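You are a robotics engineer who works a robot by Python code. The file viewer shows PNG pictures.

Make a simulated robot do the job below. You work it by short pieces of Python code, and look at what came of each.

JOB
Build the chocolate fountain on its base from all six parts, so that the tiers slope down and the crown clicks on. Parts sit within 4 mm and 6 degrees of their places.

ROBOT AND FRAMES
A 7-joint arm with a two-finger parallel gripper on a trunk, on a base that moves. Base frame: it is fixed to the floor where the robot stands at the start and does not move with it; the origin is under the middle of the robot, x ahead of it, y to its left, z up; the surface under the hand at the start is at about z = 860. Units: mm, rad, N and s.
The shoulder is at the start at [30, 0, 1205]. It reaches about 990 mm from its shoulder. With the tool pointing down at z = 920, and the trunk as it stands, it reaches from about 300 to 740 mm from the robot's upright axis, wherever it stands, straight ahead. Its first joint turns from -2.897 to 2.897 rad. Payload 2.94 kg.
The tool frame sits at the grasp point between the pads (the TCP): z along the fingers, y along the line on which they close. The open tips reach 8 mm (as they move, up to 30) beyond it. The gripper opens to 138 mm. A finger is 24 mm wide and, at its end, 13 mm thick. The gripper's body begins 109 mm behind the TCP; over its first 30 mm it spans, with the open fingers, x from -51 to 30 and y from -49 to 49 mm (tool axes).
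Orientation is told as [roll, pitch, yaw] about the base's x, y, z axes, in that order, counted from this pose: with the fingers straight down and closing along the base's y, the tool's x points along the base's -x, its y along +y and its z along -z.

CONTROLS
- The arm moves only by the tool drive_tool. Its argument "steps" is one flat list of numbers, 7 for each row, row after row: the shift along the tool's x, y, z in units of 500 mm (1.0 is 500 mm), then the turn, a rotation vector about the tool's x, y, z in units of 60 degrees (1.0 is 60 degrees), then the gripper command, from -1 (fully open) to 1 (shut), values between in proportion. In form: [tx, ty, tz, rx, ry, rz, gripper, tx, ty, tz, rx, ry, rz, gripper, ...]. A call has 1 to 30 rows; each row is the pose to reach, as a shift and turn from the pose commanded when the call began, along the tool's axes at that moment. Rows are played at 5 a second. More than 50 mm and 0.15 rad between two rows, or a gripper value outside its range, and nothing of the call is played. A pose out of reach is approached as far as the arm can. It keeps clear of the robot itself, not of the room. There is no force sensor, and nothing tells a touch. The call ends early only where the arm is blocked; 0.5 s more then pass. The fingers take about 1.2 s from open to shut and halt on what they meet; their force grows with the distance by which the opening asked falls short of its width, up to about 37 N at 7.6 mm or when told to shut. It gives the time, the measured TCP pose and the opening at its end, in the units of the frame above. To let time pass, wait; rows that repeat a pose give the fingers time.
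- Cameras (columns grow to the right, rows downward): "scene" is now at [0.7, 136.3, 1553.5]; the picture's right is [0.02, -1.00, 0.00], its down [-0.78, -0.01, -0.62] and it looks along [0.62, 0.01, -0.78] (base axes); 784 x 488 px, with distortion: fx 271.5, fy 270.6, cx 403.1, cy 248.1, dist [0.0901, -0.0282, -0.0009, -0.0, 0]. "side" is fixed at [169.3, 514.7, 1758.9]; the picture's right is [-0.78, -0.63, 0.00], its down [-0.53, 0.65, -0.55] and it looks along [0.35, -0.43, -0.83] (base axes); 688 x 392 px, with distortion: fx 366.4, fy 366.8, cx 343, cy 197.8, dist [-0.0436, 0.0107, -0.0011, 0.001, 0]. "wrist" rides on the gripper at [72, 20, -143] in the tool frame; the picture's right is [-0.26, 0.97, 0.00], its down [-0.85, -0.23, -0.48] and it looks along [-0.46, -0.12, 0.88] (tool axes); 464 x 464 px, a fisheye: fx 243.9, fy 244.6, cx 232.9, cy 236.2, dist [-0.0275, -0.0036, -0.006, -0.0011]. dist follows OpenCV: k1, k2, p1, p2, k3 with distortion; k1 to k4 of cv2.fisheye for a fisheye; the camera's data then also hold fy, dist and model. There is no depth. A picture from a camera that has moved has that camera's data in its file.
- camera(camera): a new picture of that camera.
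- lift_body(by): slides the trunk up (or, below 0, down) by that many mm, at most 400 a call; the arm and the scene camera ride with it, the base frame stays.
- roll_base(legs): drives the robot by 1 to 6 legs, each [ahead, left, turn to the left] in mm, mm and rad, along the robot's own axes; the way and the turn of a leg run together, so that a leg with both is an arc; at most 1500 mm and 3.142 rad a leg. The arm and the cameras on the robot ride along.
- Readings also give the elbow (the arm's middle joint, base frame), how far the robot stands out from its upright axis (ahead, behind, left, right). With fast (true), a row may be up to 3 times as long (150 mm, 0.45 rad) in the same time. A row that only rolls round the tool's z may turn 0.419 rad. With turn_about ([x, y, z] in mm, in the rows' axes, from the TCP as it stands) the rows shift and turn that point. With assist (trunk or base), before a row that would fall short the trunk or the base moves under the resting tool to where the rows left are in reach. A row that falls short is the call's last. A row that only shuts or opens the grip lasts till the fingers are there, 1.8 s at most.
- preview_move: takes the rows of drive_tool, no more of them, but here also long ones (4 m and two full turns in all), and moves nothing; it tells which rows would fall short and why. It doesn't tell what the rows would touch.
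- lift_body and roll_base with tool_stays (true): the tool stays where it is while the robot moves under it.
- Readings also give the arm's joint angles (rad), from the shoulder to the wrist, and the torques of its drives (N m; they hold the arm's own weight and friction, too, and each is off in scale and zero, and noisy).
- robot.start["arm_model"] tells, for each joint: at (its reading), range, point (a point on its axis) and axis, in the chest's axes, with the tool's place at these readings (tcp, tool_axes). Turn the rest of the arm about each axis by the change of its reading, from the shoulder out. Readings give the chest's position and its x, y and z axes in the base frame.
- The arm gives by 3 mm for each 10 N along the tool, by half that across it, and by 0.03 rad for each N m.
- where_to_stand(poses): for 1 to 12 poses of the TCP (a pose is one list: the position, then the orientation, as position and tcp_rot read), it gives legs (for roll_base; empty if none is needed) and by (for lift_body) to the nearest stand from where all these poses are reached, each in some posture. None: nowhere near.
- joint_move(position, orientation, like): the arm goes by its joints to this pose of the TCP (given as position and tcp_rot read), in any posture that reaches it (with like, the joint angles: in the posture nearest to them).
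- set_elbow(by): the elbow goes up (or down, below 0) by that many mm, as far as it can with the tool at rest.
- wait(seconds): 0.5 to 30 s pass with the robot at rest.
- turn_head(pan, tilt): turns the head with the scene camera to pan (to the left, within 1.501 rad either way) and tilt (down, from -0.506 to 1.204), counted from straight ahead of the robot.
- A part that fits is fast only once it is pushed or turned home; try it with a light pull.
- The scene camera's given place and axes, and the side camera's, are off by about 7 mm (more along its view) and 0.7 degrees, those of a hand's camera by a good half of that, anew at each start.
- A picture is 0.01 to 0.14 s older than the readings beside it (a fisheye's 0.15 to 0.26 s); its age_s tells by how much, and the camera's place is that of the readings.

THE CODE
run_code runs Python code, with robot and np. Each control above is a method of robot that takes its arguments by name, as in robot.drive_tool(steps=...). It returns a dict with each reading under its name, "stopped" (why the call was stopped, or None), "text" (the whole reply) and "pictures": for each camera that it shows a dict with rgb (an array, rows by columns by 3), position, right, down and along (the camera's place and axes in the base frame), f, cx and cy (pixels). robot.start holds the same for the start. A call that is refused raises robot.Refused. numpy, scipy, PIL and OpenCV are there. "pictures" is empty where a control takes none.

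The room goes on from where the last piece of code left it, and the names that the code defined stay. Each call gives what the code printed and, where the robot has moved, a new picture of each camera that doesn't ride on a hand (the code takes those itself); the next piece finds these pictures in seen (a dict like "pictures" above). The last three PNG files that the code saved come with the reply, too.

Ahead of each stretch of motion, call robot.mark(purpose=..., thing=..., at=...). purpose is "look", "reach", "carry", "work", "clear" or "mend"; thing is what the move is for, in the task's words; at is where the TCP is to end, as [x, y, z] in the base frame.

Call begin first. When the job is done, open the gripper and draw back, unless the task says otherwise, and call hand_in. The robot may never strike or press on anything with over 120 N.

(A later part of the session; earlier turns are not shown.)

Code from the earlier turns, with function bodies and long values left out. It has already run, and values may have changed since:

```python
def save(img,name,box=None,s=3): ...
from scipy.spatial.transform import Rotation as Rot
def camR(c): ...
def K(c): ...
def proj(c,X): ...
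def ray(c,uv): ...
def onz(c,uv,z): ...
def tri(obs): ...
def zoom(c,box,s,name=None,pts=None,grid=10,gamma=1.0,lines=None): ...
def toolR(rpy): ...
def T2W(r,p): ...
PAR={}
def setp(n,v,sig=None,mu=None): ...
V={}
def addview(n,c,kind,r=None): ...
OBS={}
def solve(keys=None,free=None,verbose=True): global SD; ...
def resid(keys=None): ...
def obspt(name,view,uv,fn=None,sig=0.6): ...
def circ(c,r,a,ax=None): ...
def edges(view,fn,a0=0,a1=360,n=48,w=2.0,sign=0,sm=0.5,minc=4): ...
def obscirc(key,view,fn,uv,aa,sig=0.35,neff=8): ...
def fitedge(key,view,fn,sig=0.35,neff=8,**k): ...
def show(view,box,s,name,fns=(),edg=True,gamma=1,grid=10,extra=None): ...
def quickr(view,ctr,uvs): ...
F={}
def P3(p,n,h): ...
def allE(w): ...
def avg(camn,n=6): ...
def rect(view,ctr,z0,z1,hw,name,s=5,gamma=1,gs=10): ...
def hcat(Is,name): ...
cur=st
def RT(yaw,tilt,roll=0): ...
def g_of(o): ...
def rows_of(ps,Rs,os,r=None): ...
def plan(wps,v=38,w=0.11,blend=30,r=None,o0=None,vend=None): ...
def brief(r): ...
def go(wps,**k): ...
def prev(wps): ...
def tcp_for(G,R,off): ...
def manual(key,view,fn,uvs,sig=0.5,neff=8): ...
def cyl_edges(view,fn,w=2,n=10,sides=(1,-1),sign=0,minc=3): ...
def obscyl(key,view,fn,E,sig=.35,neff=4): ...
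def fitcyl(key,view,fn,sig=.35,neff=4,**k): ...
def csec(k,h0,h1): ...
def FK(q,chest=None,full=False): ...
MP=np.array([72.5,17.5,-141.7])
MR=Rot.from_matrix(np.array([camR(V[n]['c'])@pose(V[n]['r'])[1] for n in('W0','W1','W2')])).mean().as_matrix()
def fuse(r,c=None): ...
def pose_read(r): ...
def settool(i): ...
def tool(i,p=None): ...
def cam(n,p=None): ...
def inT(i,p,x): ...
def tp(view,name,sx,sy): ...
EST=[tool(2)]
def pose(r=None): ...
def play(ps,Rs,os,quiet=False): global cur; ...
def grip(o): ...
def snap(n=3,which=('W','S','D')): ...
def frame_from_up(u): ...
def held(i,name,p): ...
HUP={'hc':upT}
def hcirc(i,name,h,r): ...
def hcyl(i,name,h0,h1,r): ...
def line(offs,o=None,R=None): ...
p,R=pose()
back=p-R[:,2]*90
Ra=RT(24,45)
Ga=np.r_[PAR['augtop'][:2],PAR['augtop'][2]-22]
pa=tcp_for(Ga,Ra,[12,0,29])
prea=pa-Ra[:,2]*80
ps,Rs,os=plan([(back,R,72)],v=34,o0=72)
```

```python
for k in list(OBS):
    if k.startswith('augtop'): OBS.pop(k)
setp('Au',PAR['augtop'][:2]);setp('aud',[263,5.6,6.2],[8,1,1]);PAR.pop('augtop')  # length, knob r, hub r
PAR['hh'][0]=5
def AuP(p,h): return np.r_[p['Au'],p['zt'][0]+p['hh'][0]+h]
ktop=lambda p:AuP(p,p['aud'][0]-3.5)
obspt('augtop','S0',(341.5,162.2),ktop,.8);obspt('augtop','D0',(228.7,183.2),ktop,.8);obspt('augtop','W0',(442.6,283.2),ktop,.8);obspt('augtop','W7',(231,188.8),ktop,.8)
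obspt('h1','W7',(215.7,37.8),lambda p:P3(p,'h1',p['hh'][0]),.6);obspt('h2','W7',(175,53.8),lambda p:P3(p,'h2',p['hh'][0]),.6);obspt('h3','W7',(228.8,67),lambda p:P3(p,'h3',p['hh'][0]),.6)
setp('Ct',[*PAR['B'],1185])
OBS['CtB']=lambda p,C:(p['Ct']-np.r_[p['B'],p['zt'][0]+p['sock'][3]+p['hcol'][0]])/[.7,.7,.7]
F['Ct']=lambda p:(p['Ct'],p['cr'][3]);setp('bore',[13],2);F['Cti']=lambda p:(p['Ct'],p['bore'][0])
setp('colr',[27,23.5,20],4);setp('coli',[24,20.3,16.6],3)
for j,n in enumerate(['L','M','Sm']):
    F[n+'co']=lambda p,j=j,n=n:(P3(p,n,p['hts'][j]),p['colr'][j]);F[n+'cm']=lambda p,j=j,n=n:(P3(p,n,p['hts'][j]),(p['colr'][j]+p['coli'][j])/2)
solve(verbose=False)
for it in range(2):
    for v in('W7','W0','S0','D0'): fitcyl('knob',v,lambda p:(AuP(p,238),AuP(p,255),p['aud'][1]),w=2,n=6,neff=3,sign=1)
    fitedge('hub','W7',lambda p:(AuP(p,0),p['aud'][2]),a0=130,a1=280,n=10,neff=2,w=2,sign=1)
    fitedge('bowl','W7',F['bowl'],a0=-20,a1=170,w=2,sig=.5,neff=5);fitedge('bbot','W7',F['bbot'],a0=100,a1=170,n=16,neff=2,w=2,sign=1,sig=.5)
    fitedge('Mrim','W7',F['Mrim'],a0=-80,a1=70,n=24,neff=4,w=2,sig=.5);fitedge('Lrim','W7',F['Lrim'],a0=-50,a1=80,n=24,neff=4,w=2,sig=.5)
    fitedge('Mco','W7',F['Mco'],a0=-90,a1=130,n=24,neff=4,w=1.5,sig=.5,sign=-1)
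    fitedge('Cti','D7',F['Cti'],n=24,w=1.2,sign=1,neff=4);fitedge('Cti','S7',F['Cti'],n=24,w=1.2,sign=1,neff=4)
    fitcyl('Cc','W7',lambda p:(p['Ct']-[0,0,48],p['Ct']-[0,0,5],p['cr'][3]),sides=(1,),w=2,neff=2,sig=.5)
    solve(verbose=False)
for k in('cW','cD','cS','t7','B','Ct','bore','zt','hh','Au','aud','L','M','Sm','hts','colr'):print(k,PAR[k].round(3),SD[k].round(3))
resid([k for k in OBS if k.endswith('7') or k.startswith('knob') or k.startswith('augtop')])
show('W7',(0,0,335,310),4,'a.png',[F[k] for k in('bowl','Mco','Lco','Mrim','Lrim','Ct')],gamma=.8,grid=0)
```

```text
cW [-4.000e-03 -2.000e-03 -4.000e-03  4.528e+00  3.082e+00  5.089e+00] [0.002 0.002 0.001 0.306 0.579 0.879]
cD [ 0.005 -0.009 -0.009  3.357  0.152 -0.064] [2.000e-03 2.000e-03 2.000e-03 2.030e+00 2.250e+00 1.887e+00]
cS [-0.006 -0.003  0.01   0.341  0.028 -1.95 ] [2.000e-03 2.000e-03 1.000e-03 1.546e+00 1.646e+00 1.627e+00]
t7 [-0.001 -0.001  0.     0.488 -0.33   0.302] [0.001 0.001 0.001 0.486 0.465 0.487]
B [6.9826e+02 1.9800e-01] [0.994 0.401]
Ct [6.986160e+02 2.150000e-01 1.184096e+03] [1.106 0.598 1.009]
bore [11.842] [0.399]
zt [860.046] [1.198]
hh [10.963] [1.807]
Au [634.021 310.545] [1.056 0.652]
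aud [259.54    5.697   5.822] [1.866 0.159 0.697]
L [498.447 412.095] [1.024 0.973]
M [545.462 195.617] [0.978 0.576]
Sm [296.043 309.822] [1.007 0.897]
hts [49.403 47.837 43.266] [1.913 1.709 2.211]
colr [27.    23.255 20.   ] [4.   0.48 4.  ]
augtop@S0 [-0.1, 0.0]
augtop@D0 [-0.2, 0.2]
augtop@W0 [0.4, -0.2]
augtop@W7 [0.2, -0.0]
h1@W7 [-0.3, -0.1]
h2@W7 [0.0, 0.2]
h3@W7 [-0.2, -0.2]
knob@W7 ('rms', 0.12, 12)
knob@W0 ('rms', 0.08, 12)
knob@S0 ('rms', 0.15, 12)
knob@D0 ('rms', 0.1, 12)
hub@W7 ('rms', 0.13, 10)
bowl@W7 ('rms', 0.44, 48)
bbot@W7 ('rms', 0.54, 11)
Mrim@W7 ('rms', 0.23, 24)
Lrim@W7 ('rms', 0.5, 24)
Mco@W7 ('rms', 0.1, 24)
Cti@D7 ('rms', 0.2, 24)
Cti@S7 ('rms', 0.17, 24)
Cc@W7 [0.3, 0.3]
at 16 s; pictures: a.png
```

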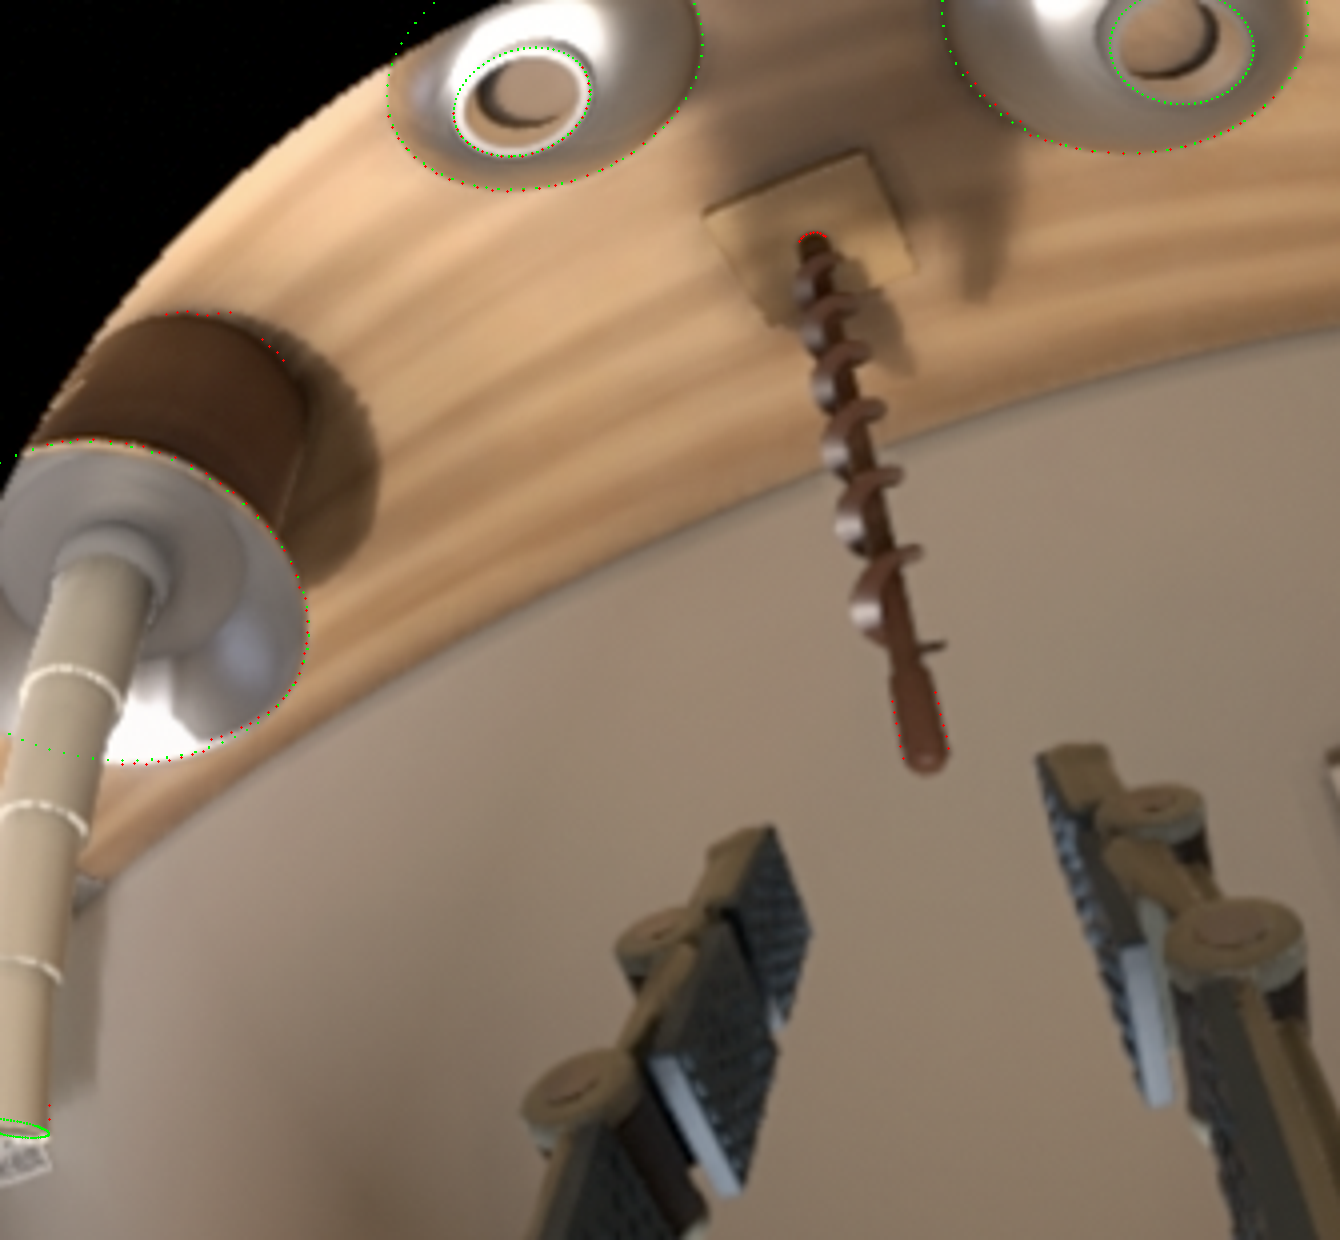

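```python
EST[0]=tool(7)
atop=AuP(PAR,PAR['aud'][0]);Ga=atop-[0,0,22];pa=tcp_for(Ga,Ra,[12,0,28.5])
go([(pa,Ra,30)],v=24)
i=snap()
show('W8',(150,40,320,290),5,'a.png',[(AuP(PAR,h),PAR['aud'][1]) for h in(0,230,256)],gamma=.7)
```

```text
t 18.0 pos [622.9, 306.3, 1138.9] rot [0.003, -0.788, 0.415] open 29.7 stopped None 
 q [-0.482, 0.424, 0.023, 1.813, -0.508, 0.136, 0.559] 
 tau [-0.62, -18.74, -0.08, -7.49, -0.16, -1.22, 0.1] chest [0.2, -0.5, 1205.3] elbow [186.6, 82.1, 1517.3]
 est [ 623.2  306.2 1138.4] [  0.16 -45.12  23.8 ] aim [ 623.4  305.8 1137.2]
snap 8 [ 622.6  306.2 1138.1] [0.8 0.1 0.6]
at 18 s; pictures: scene, side, a.png
```

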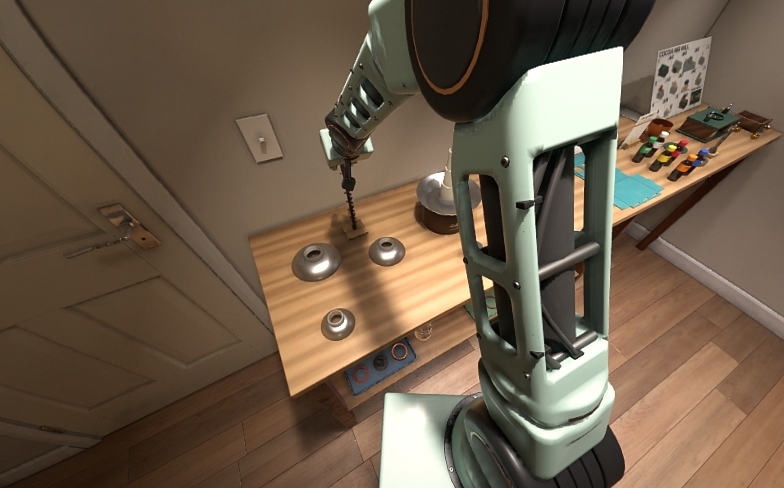

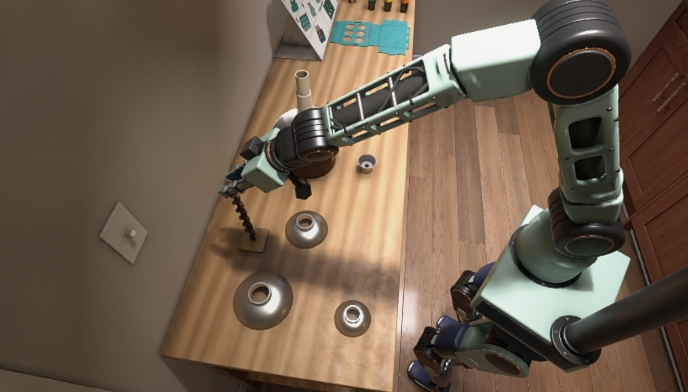

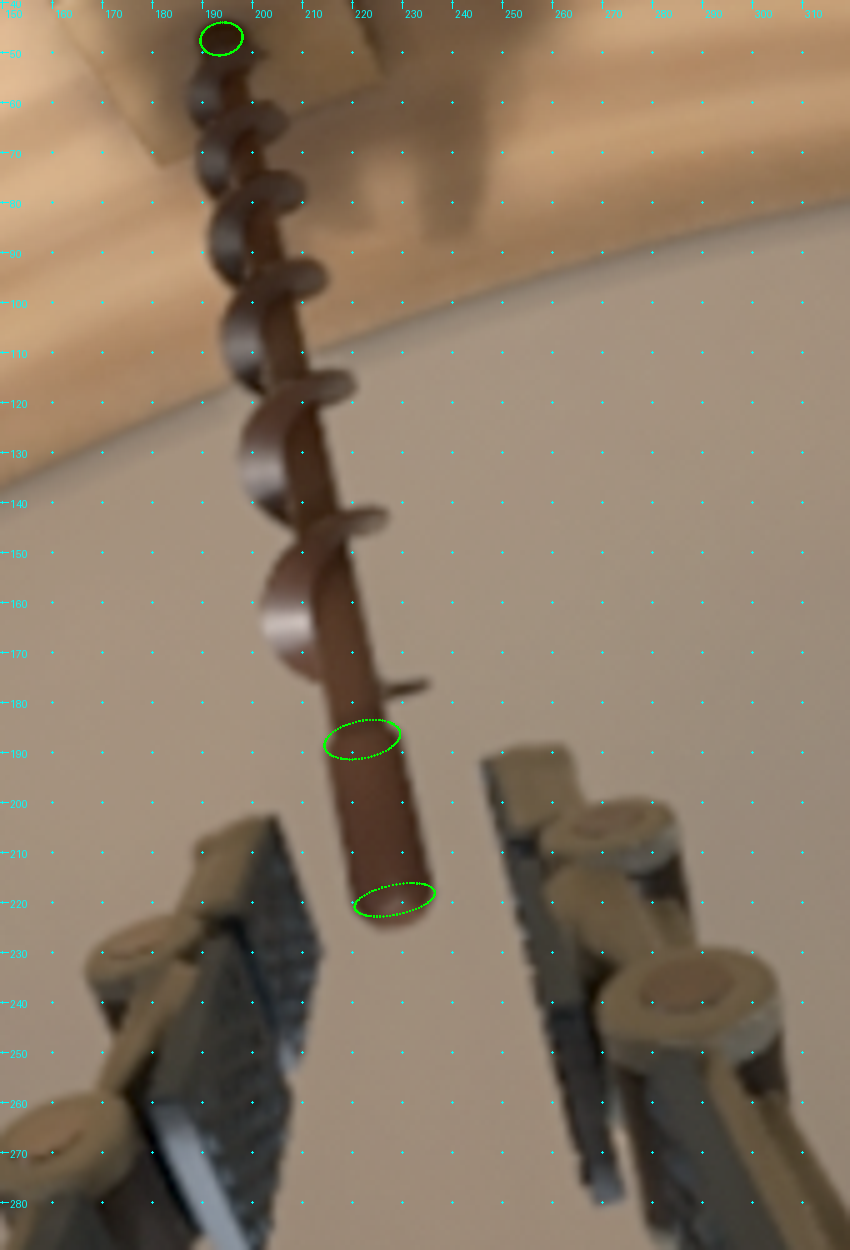

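```python
setp('tip30',[12,15.5,29],[.5,2.5,4])
for (sx,sy),uv in {(1,-1):(204.6,202.6),(-1,-1):(214.3,229.8),(1,1):(245.6,191.7)}.items(): obspt(f'tip{sx}{sy}','W8',uv,tp('W8','tip30',sx,sy),0.6)
obspt('augtop','W8',(228.3,219.3),ktop,.8)
for it in range(2):
    fitcyl('knob','W8',lambda p:(AuP(p,235),AuP(p,253),p['aud'][1]),w=2,n=6,neff=3,sign=1)
    fitedge('hub','W8',lambda p:(AuP(p,0),p['aud'][2]),a0=130,a1=280,n=10,neff=2,w=2,sign=1)
    solve(verbose=False)
for k in('cW','t8','zt','hh','Au','aud','tip30'):print(k,PAR[k].round(3),SD[k].round(3))
resid([k for k in OBS if k.endswith('8')])
p,R=tool(8);print('top in tool',((AuP(PAR,PAR['aud'][0])-p)@R).round(2),'corner',inT(8,PAR,[12,0,28.5]).round(1),'top',AuP(PAR,PAR['aud'][0]).round(1),R[2])
```

```text
cW [-4.000e-03 -2.000e-03 -4.000e-03  4.519e+00  3.045e+00  5.140e+00] [0.002 0.002 0.001 0.297 0.553 0.862]
t8 [ 0.    -0.     0.     0.206  0.096  0.091] [0.001 0.001 0.001 0.512 0.401 0.52 ]
zt [860.057] [1.145]
hh [11.177] [1.733]
Au [633.888 310.486] [1.029 0.548]
aud [259.274   5.742   6.117] [1.722 0.11  0.598]
tip30 [11.761 15.484 29.273] [0.255 0.294 1.386]
tip1-1@W8 [0.3, -0.3]
tip-1-1@W8 [-0.2, 0.3]
tip11@W8 [0.0, -0.1]
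augtop@W8 [0.0, -0.0]
knob@W8 ('rms', 0.16, 12)
hub@W8 ('rms', 0.2, 10)
top in tool [-2.88 -0.68 13.81] corner [ 633.5  311.1 1109.6] top [ 633.9  310.5 1130.5] [-0.70892473  0.00182746 -0.70528177]
at 18 s; pictures: none, as the robot has not moved
```

```python
EST[0]=tool(8);p,R=pose();p1=p+R[:,1]*-0.6+[0,0,-0.8]
play([p1,p1,p1],[R]*3,[22,14,0])
i=snap()
show('W9',(150,30,320,290),5,'a.png',[(AuP(PAR,h),PAR['aud'][1]) for h in(0,230,256)],gamma=.7)
```

```text
t 19.1 pos [623.7, 305.1, 1137.3] rot [0.003, -0.788, 0.415] open 12.1 stopped None 
 q [-0.485, 0.426, 0.017, 1.813, -0.51, 0.133, 0.56] 
 tau [-0.8, -18.78, -0.03, -7.76, -0.15, -1.15, 0.15] chest [0.2, -0.5, 1205.3] elbow [188.1, 84.0, 1517.9]
 est [ 624.1  305.  1137.2] [  0.07 -45.14  23.84] aim [ 623.1  305.8 1137.4]
snap 9 [ 623.2  305.4 1136.6] [1.2 0.5 0.9]
at 19 s; pictures: scene, side, a.png
```

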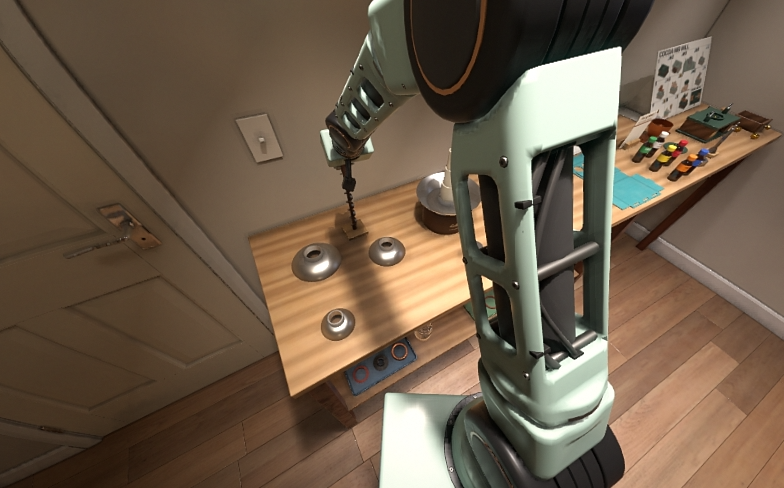

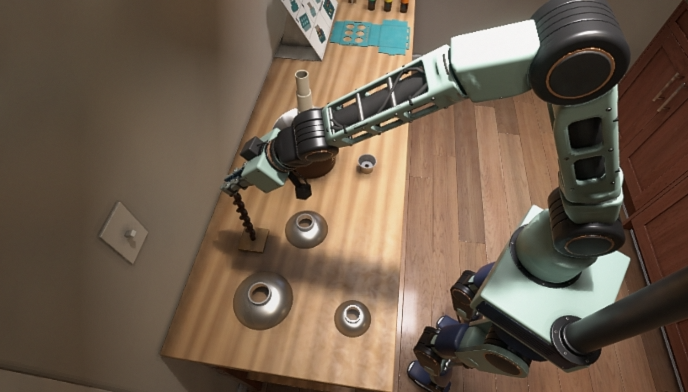

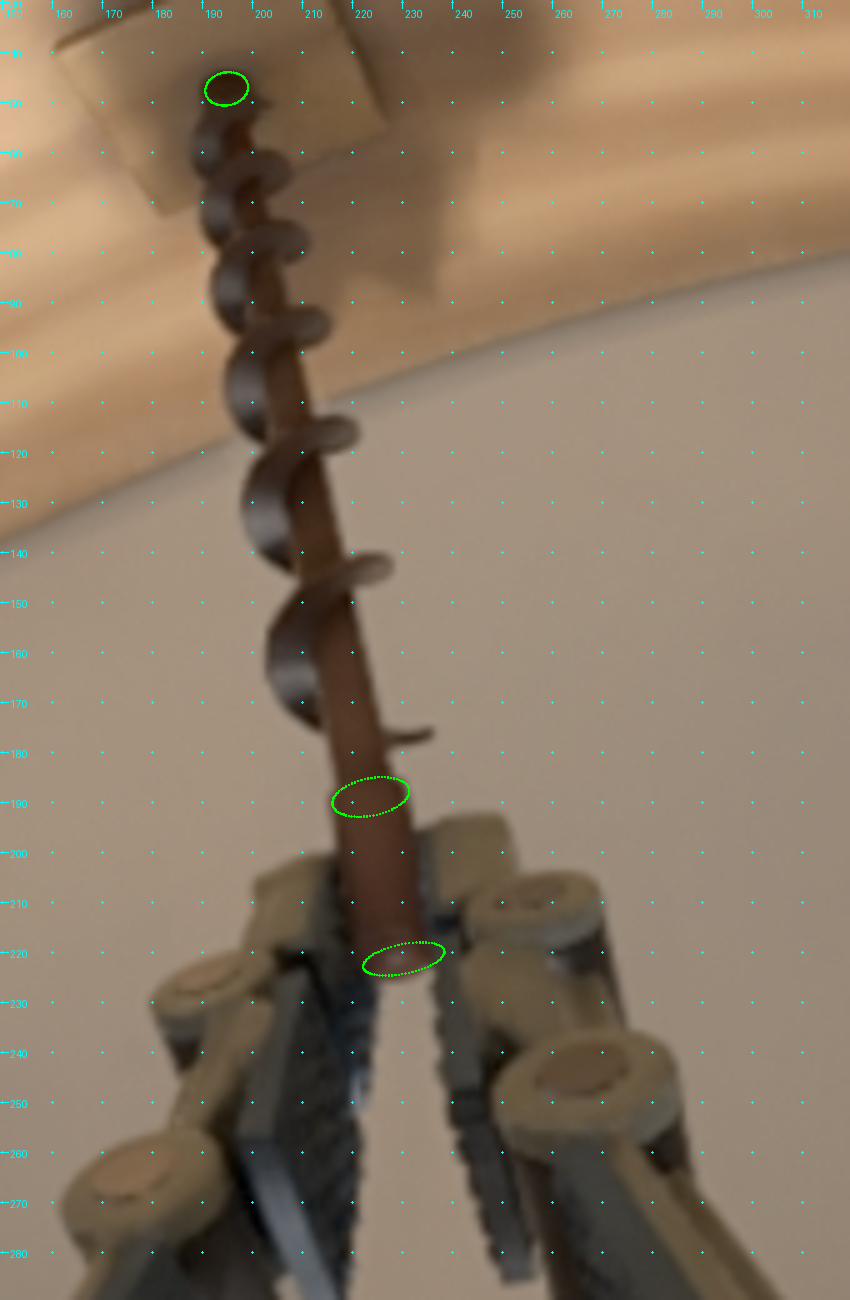

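```python
p,R=pose()
HUP['ha']=np.array([-0.7089,0,-0.7053]);HUP['ha']/=np.linalg.norm(HUP['ha'])
abot=np.array([-3.0,0,13.7])-259.3*HUP['ha']
setp('ha',np.r_[abot,0,0],[4,4,4,.02,.02])
Rb=RT(14,45.15);Ct=PAR['Ct']
w3=tcp_for(Ct+[0,0,14],Rb,abot);u=np.r_[PAR['Au']-PAR['B'],0];u/=np.linalg.norm(u)
w2=tcp_for(Ct+u*90+[0,0,22],RT(16,45.15),abot)
wps=[(p+[0,0,90],R,0),(w2,RT(16,45.15),0),(w3,Rb,0)]
prev(wps)
robot.mark(purpose='carry',thing='auger',at=[float(x) for x in tcp_for([*PAR['B'],951],Rb,abot)])
ps,Rs,os=plan(wps,v=32,blend=35)
ps=np.r_[[p+[0,0,4]],ps];Rs=[R]+Rs;os=np.r_[0,os]
print(len(ps));print((ps[:5]-p).round(1))
play(ps,Rs,os)
i=snap()
show('W10',(0,0,464,464),2,'a.png',[F['Ct'],F['bowl']],grid=0)
```

```text
every row is in reach
20
[[ 0.   0.   4. ]
 [ 0.   0.  11.9]
 [ 0.   0.  35.8]
 [ 0.1 -0.5 65.5]
 [ 1.6 -7.7 92.5]]
t 23.6 pos [689.7, -4.2, 1463.0] rot [0.011, -0.786, 0.24] open 12.1 stopped None 
 q [0.356, 0.333, 0.38, 1.004, 0.099, 1.068, -0.3] 
 tau [-0.75, -17.73, 0.78, -8.29, 0.11, -1.44, 0.13] chest [0.2, -0.4, 1204.9] elbow [172.4, -38.9, 1531.2]
 est [ 689.7   -4.6 1463.5] [  0.58 -45.07  13.73] aim [ 687.1   -2.7 1464.8]
snap 10 [ 688.9   -3.7 1463.1] [1.1 1.4 0.7]
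at 24 s; pictures: scene, side, a.png
```

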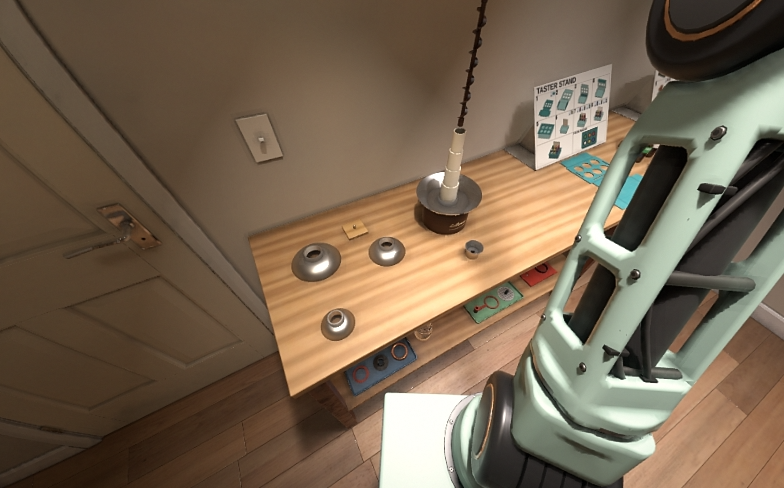

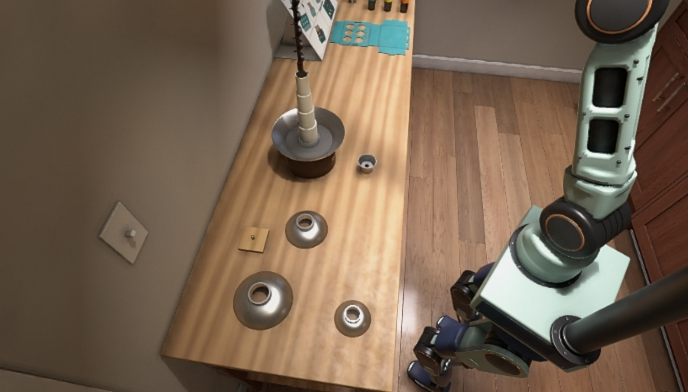

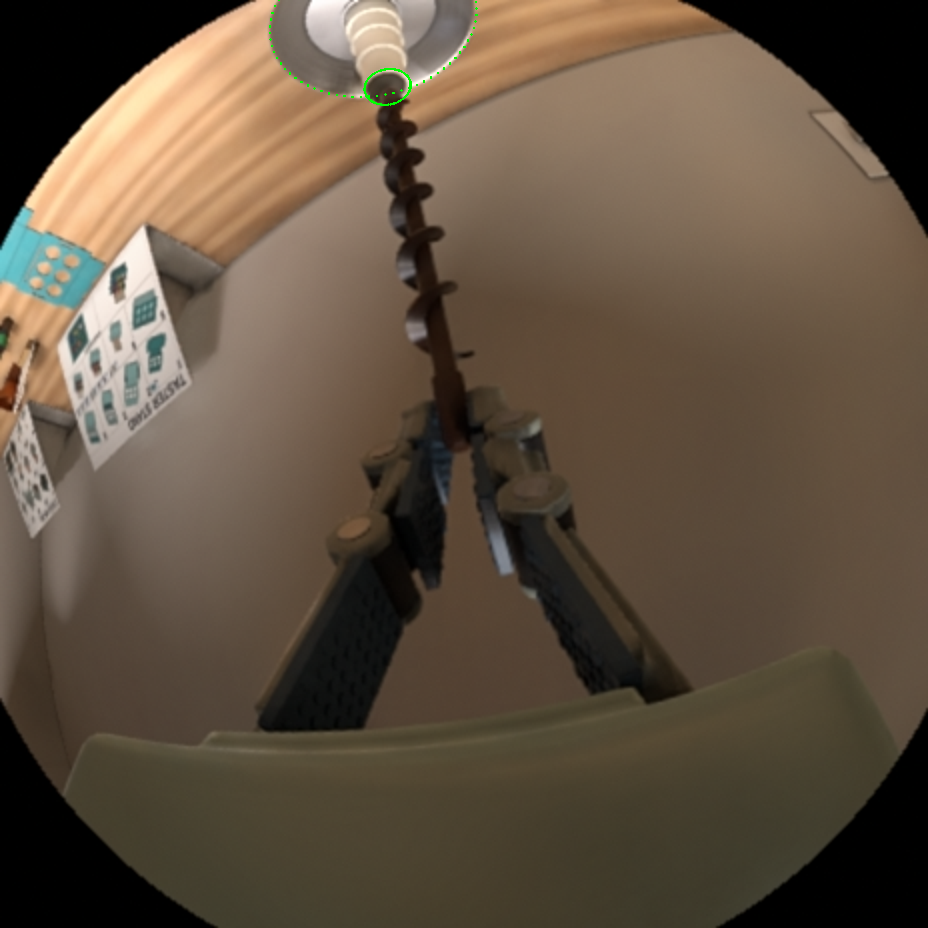

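```python
for k in('S','D'):
    c=avg({'S':'scene','D':'side'}[k],8);print(c['position'],c['along']);addview(k+'10',c,k,cur)
hcat([rect(v,PAR['Ct'],1150,1290,30,None,7,0.7) for v in('S10','D10','W10')],'a.png')
hcat([rect(v,PAR['Ct'],1150,1470,30,None,4,0.7) for v in('S10','D10','W10')],'b.png')
o,A=held(10,'ha',PAR);print(o,A[:,2])
show('W10',(165,15,235,100),12,'c.png',[F['Ct'],(o,6,A)],gamma=.6)
```

```text
[8.0000e-01 1.3640e+02 1.5532e+03] [ 0.6228  0.0097 -0.7823]
[ 169.3  514.7 1758.9] [ 0.3472 -0.4282 -0.8343]
[6.99629334e+02 9.01663274e-01 1.19622004e+03] [ 0.00282276 -0.00633706  0.99997594]
at 24 s; pictures: a.png, b.png, c.png
```

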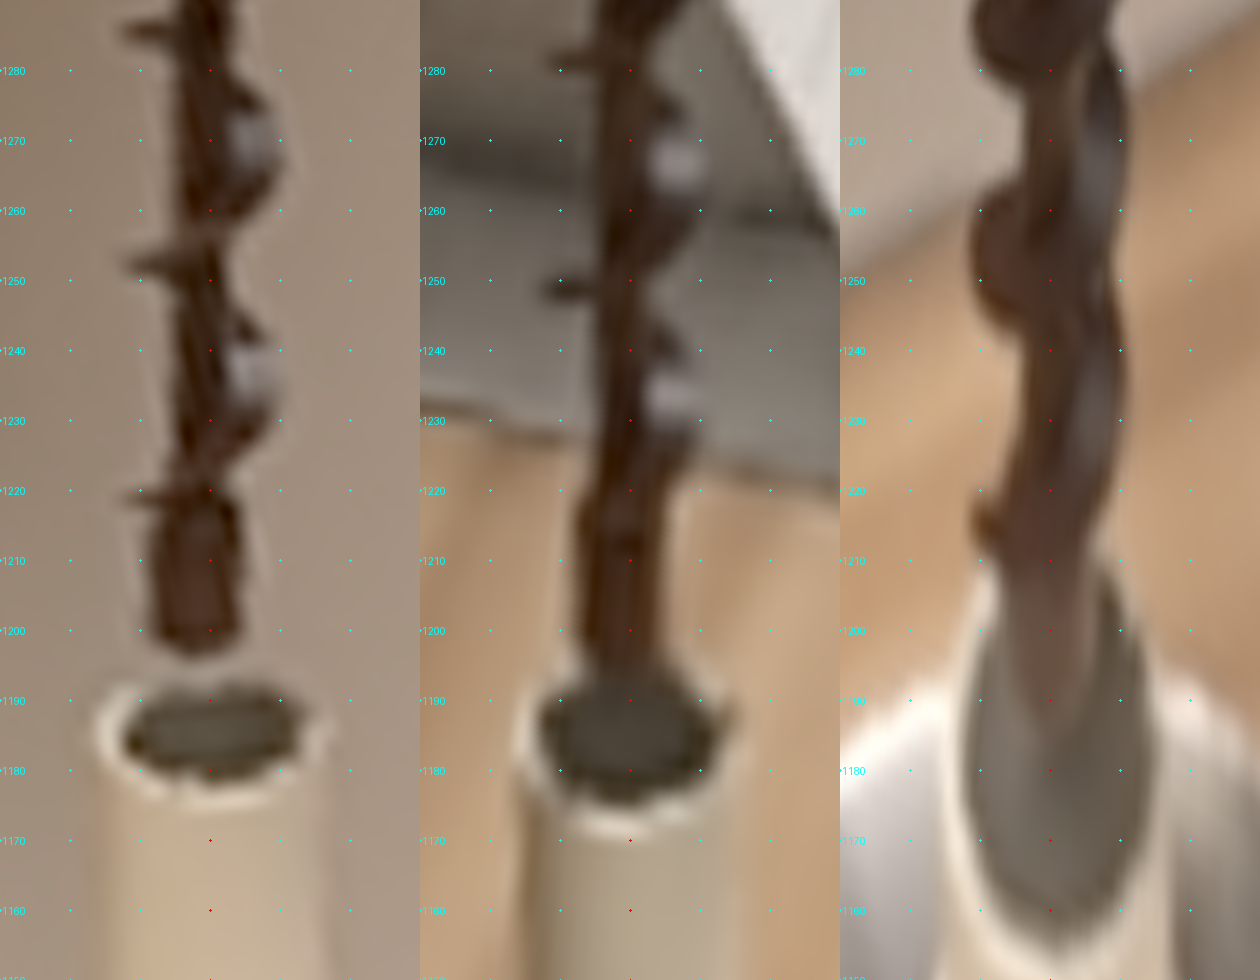

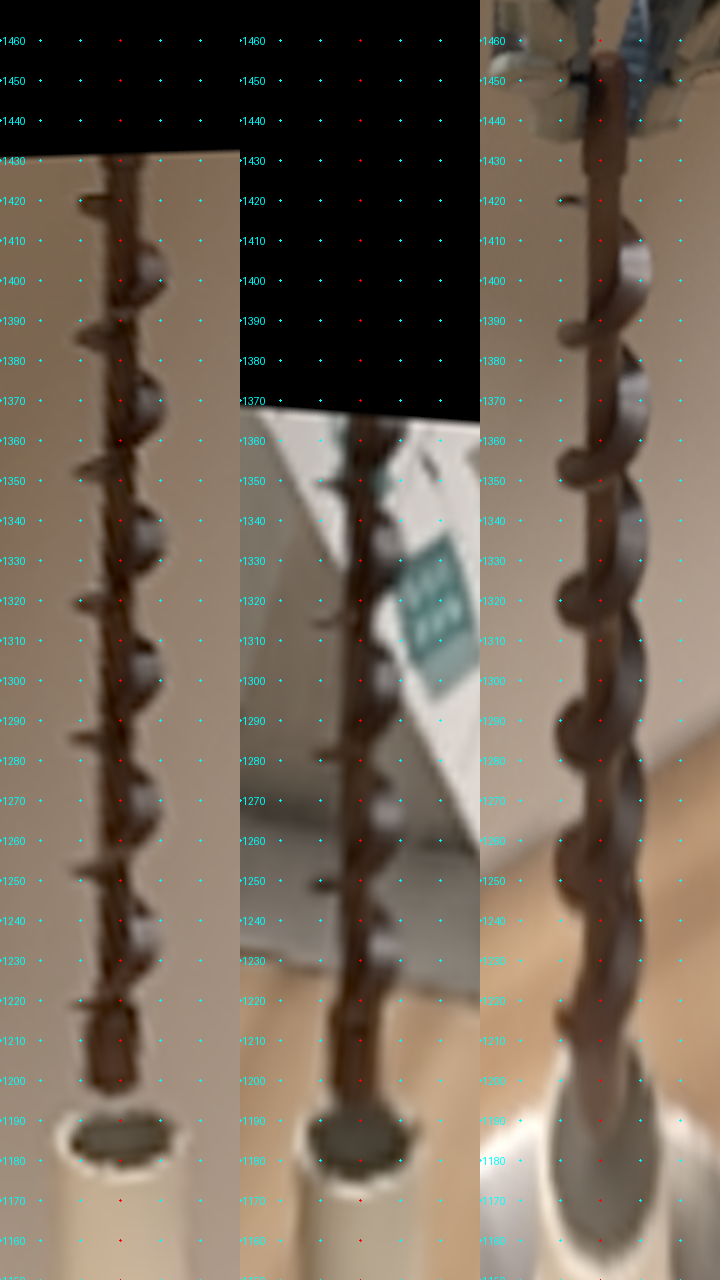

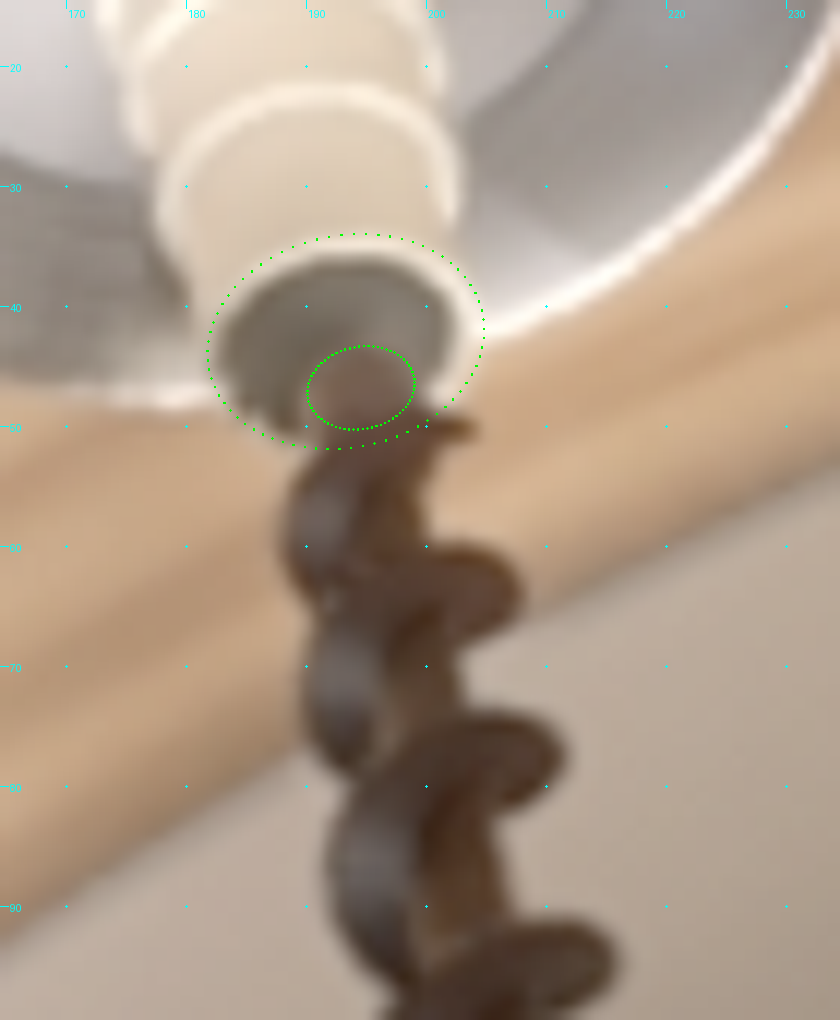

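```python
def cam(n,p=None):
    p=p or PAR; v=V[n];c=dict(v['c']);d=p['c'+v['kind']]
    if v['kind']=='W':
        P0,Rt=tool(int(n[1:]),p);R=MR@Rt.T;pos=P0+Rt@MP
    else:
        R=camR(c);pos=np.array(c['position'])
    R2=Rot.from_rotvec(d[:3]).as_matrix()@R
    c['position']=pos+d[3:]@R;c['right'],c['down'],c['along']=R2;return c
setp('shaft',[4.0],1)
def multicyl(key,view,fn,segs,sig=.35,neff=5,**k):
    Es=[]
    for h0,h1,sd in segs:
        E=cyl_edges(view,fn(h0,h1),sides=sd,n=3,**k)
        if len(E):Es.append(E)
    E=np.concatenate(Es);obscyl(key,view,fn(segs[0][0],segs[-1][1]),E,sig,neff)
PAR['ha'][:3]+=0
sh=lambda h0,h1:hcyl(10,'ha',h0,h1,lambda p:p['shaft'][0])
for it in range(3):
    o,A=held(10,'ha',PAR);z0=o[2]
    for v in('S10','D10'): fitcyl('ahub',v,hcyl(10,'ha',7,17,lambda p:p['aud'][2]),w=2,n=5,neff=3,sign=1)
    fitedge('ahubb','S10',hcirc(10,'ha',lambda p:0,lambda p:p['aud'][2]),a0=130,a1=210,n=6,neff=1,w=2,sign=1,sig=.5)
    fitcyl('aknob','W10',hcyl(10,'ha',231,238,lambda p:p['aud'][1]),w=2,n=4,neff=2,sign=1)
    obspt('atop','W10',(228.9,219.6),lambda p:hcirc(10,'ha',lambda p:p['aud'][0]-3.5,lambda p:1)(p)[0],1)
    for v,zs,zs2 in(('S10',[1238,1270,1303,1337,1370,1403],[1254,1288,1321,1355,1388,1421]),('D10',[1235,1266,1298,1331],[1250,1283,1316]),('W10',[1270,1303,1337,1370,1403],[1356,1389,1421])):
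        segs=sorted([(z-3-z0,z+3-z0,(1,)) for z in zs]+[(z-1-z0,z+2-z0,(-1,)) for z in zs2 if v!='W10'])
        multicyl('ashaft',v,sh,segs,w=1.5,sign=1,neff=6)
    fitedge('Cti','W10',F['Cti'],a0=70,a1=310,n=24,w=1.5,sign=1,neff=5)
    fitedge('Cti','S10',F['Cti'],a0=60,a1=290,n=24,w=1.2,sign=1,neff=4);fitedge('Cti','D10',F['Cti'],a0=20,a1=260,n=24,w=1.2,sign=1,neff=4)
    fitedge('bowl','W10',F['bowl'],a0=30,a1=90,n=12,w=2,neff=2);fitedge('bowlb','W10',F['bowl'],a0=-80,a1=-10,n=12,w=2,neff=2)
    solve(verbose=False)
for k in('cW','cS','cD','t10','B','Ct','bore','ha','aud','shaft'):print(k,PAR[k].round(3),SD[k].round(3))
resid([k for k in OBS if k.endswith('10')])
o,A=held(10,'ha',PAR);print('foot',o.round(1),A[:,2].round(4),'top',(o+A[:,2]*PAR['aud'][0]).round(1))
show('S10',(445,0,500,145),8,'a.png',[F['Cti']],gamma=.7);show('D10',(280,0,320,90),12,'b.png',[F['Cti']],gamma=.7);show('W10',(130,0,250,230),5,'c.png',[F['Cti']],gamma=.7)
```

```text
cW [-3.000e-03 -2.000e-03 -4.000e-03  4.386e+00  2.851e+00  5.232e+00] [0.001 0.001 0.001 0.292 0.533 0.831]
cS [-0.006 -0.002  0.01   0.613  0.343 -1.575] [2.000e-03 2.000e-03 1.000e-03 1.435e+00 1.582e+00 1.385e+00]
cD [ 0.005 -0.01  -0.008  2.558  0.245  0.231] [2.000e-03 2.000e-03 1.000e-03 1.830e+00 2.188e+00 1.563e+00]
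t10 [ 0.002 -0.001  0.     0.105  0.455  0.319] [0.001 0.001 0.001 0.508 0.462 0.564]
B [6.98239e+02 1.93000e-01] [0.939 0.374]
Ct [6.990190e+02 2.810000e-01 1.184373e+03] [0.975 0.43  0.883]
bore [12.698] [0.21]
ha [ 1.79443e+02  3.32000e-01  1.94514e+02 -1.00000e-02 -3.00000e-03] [1.022 0.532 1.404 0.007 0.002]
aud [258.332   5.716   6.483] [1.152 0.094 0.319]
shaft [4.087] [0.197]
ahub@S10 ('rms', 0.23, 10)
ahub@D10 ('rms', 0.11, 10)
ahubb@S10 ('rms', 0.12, 6)
aknob@W10 ('rms', 0.26, 8)
atop@W10 [0.3, -0.0]
ashaft@S10 ('rms', 0.1, 36)
ashaft@D10 ('rms', 0.25, 21)
ashaft@W10 ('rms', 0.11, 15)
Cti@W10 ('rms', 0.63, 23)
Cti@S10 ('rms', 0.2, 24)
Cti@D10 ('rms', 0.19, 24)
bowl@W10 ('rms', 1.21, 12)
bowlb@W10 ('rms', 0.62, 12)
foot [ 699.5    2.1 1199. ] [-0.0088 -0.0111  0.9999] top [ 6.9730e+02 -8.0000e-01  1.4573e+03]
at 24 s; pictures: a.png, b.png, c.png
```

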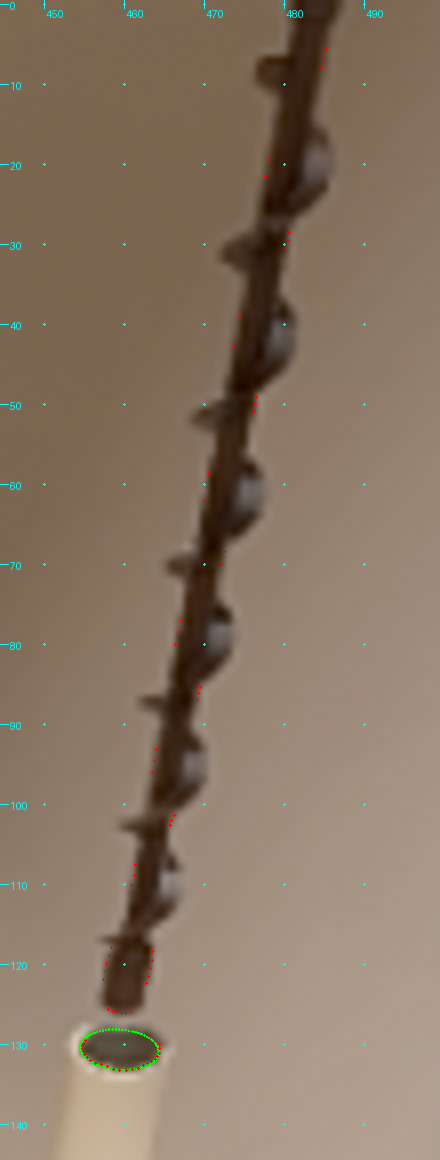

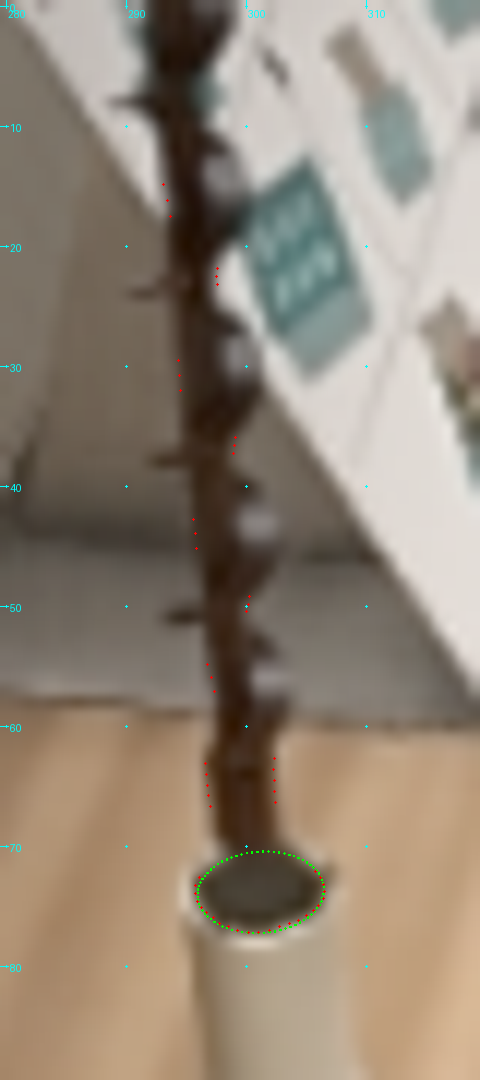

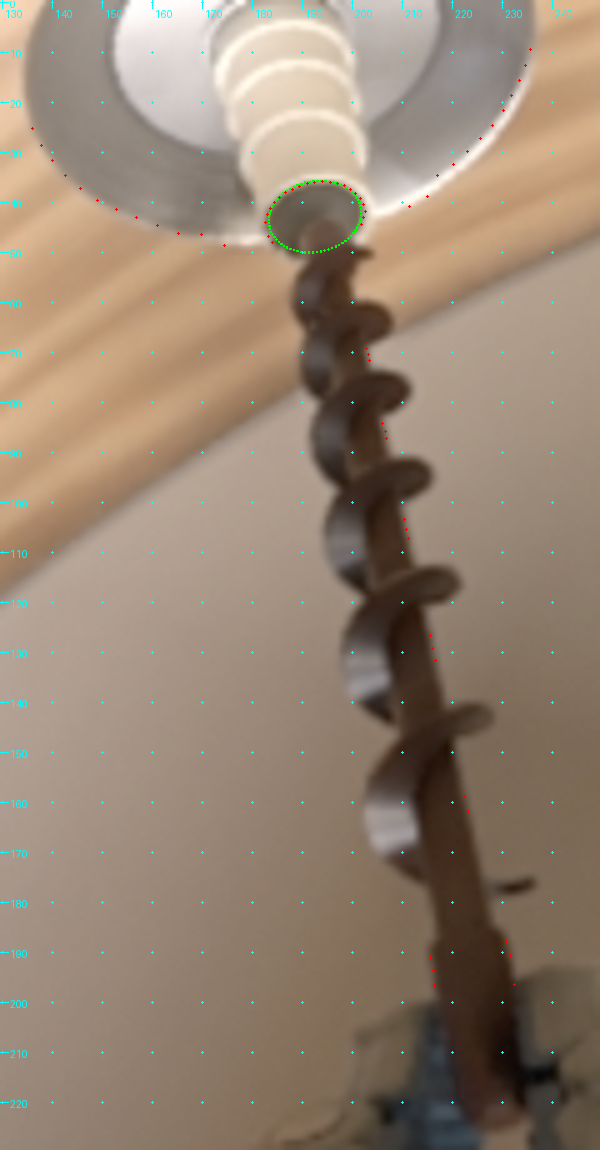

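```python
OBS['ha9']=lambda p,C:(held(9,'ha',p)[0]-AuP(p,0))/0.5
def _f(p,C):
    o,A=held(9,'ha',p);return (o+A[:,2]*p['aud'][0]-AuP(p,p['aud'][0]))[:2]/0.9
OBS['ha9top']=_f
OBS['t89']=lambda p,C:(tool(9,p)[0]-tool(8,p)[0]-(FK(V['W9']['r']['joint angles'])[0]-FK(V['W8']['r']['joint angles'])[0]))/0.8
fitedge('hub','W9',lambda p:(AuP(p,0),p['aud'][2]),a0=130,a1=280,n=10,neff=2,w=2,sign=1)
OBS.pop('bowl@W10');OBS.pop('bowlb@W10')
solve(verbose=False)
for k in('cW','t9','t10','B','Ct','bore','ha','aud','hh'):print(k,PAR[k].round(3),SD[k].round(3))
resid([k for k in OBS if k.endswith('10') or '9' in k])
o,A=held(10,'ha',PAR);print('foot',o.round(1),A[:,2].round(4),'top',(o+A[:,2]*PAR['aud'][0]).round(1), tool(10)[0].round(1))
```

```text
cW [-4.000e-03 -2.000e-03 -4.000e-03  4.460e+00  2.914e+00  5.338e+00] [0.001 0.001 0.001 0.292 0.532 0.828]
t9 [0.    0.    0.    0.287 0.088 0.251] [0.001 0.001 0.001 0.443 0.414 0.468]
t10 [ 0.001 -0.     0.    -0.021  0.28   0.128] [0.001 0.001 0.001 0.492 0.454 0.565]
B [6.98468e+02 1.46000e-01] [0.94  0.375]
Ct [6.990260e+02 3.000000e-03 1.183927e+03] [0.983 0.458 0.884]
bore [12.804] [0.21]
ha [ 1.79341e+02  2.42000e-01  1.95001e+02 -4.00000e-03 -2.00000e-03] [0.873 0.428 1.337 0.004 0.002]
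aud [257.941   5.726   6.495] [1.074 0.094 0.303]
hh [12.296] [1.257]
ahub@S10 ('rms', 0.33, 10)
ahub@D10 ('rms', 0.2, 10)
ahubb@S10 ('rms', 0.15, 6)
aknob@W10 ('rms', 0.2, 8)
atop@W10 [0.3, 0.3]
ashaft@S10 ('rms', 0.11, 36)
ashaft@D10 ('rms', 0.34, 21)
ashaft@W10 ('rms', 0.12, 15)
Cti@W10 ('rms', 0.55, 23)
Cti@S10 ('rms', 0.22, 24)
Cti@D10 ('rms', 0.24, 24)
ha9 [0.0, 0.2, -0.1]
ha9top [-0.9, -0.6]
t89 [-0.3, 0.4, -0.4]
hub@W9 ('rms', 0.13, 10)
foot [ 699.6    1.7 1198.5] [-0.0018 -0.0093  1.    ] top [ 6.9910e+02 -7.0000e-01  1.4565e+03] [ 688.9   -3.4 1463.2]
at 24 s; pictures: none, as the robot has not moved
```

```python
def align(i,name,target,up=np.array([0,0,1.])):
    p,R=tool(i);o,A=held(i,name,PAR);a=A[:,2];k=np.cross(a,up);dR=Rot.from_rotvec(k).as_matrix()
    return np.array(target)-dR@(o-p),dR@R
EST[0]=tool(10);p,R=pose()
p1,R1=align(10,'ha',[*PAR['Ct'][:2],1171])
ps=[np.r_[p1[:2],p[2]+(p1[2]-p[2])*f] for f in(.2,.5,.8,1)]
play(ps,[R1]*4,[0]*4)
i=snap(6)
hcat([rect(v,PAR['Ct'],1150,1290,30,None,7,0.7) for v in('S11','D11','W11')],'a.png')
o,A=held(11,'ha',PAR);print('foot',o.round(1),A[:,2].round(4))
```

```text
t 24.8 pos [690.2, -1.1, 1436.0] rot [-0.003, -0.787, 0.249] open 12.1 stopped None 
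 q [0.372, 0.302, 0.382, 1.129, 0.117, 0.974, -0.325] 
 tau [-0.71, -17.54, 1.19, -8.57, 0.15, -1.36, 0.13] chest [0.2, -0.5, 1204.9] elbow [159.7, -36.5, 1540.6]
 est [ 690.    -2.4 1436.3] [ -0.14 -45.09  14.25] aim [ 688.8   -2.6 1435.7]
snap 11 [ 689.7   -2.3 1435.8] [0.4 1.  0.8]
foot [7.0070e+02 3.0000e-01 1.1711e+03] [-3.e-03 -1.e-04  1.e+00]
at 25 s; pictures: scene, side, a.png
```

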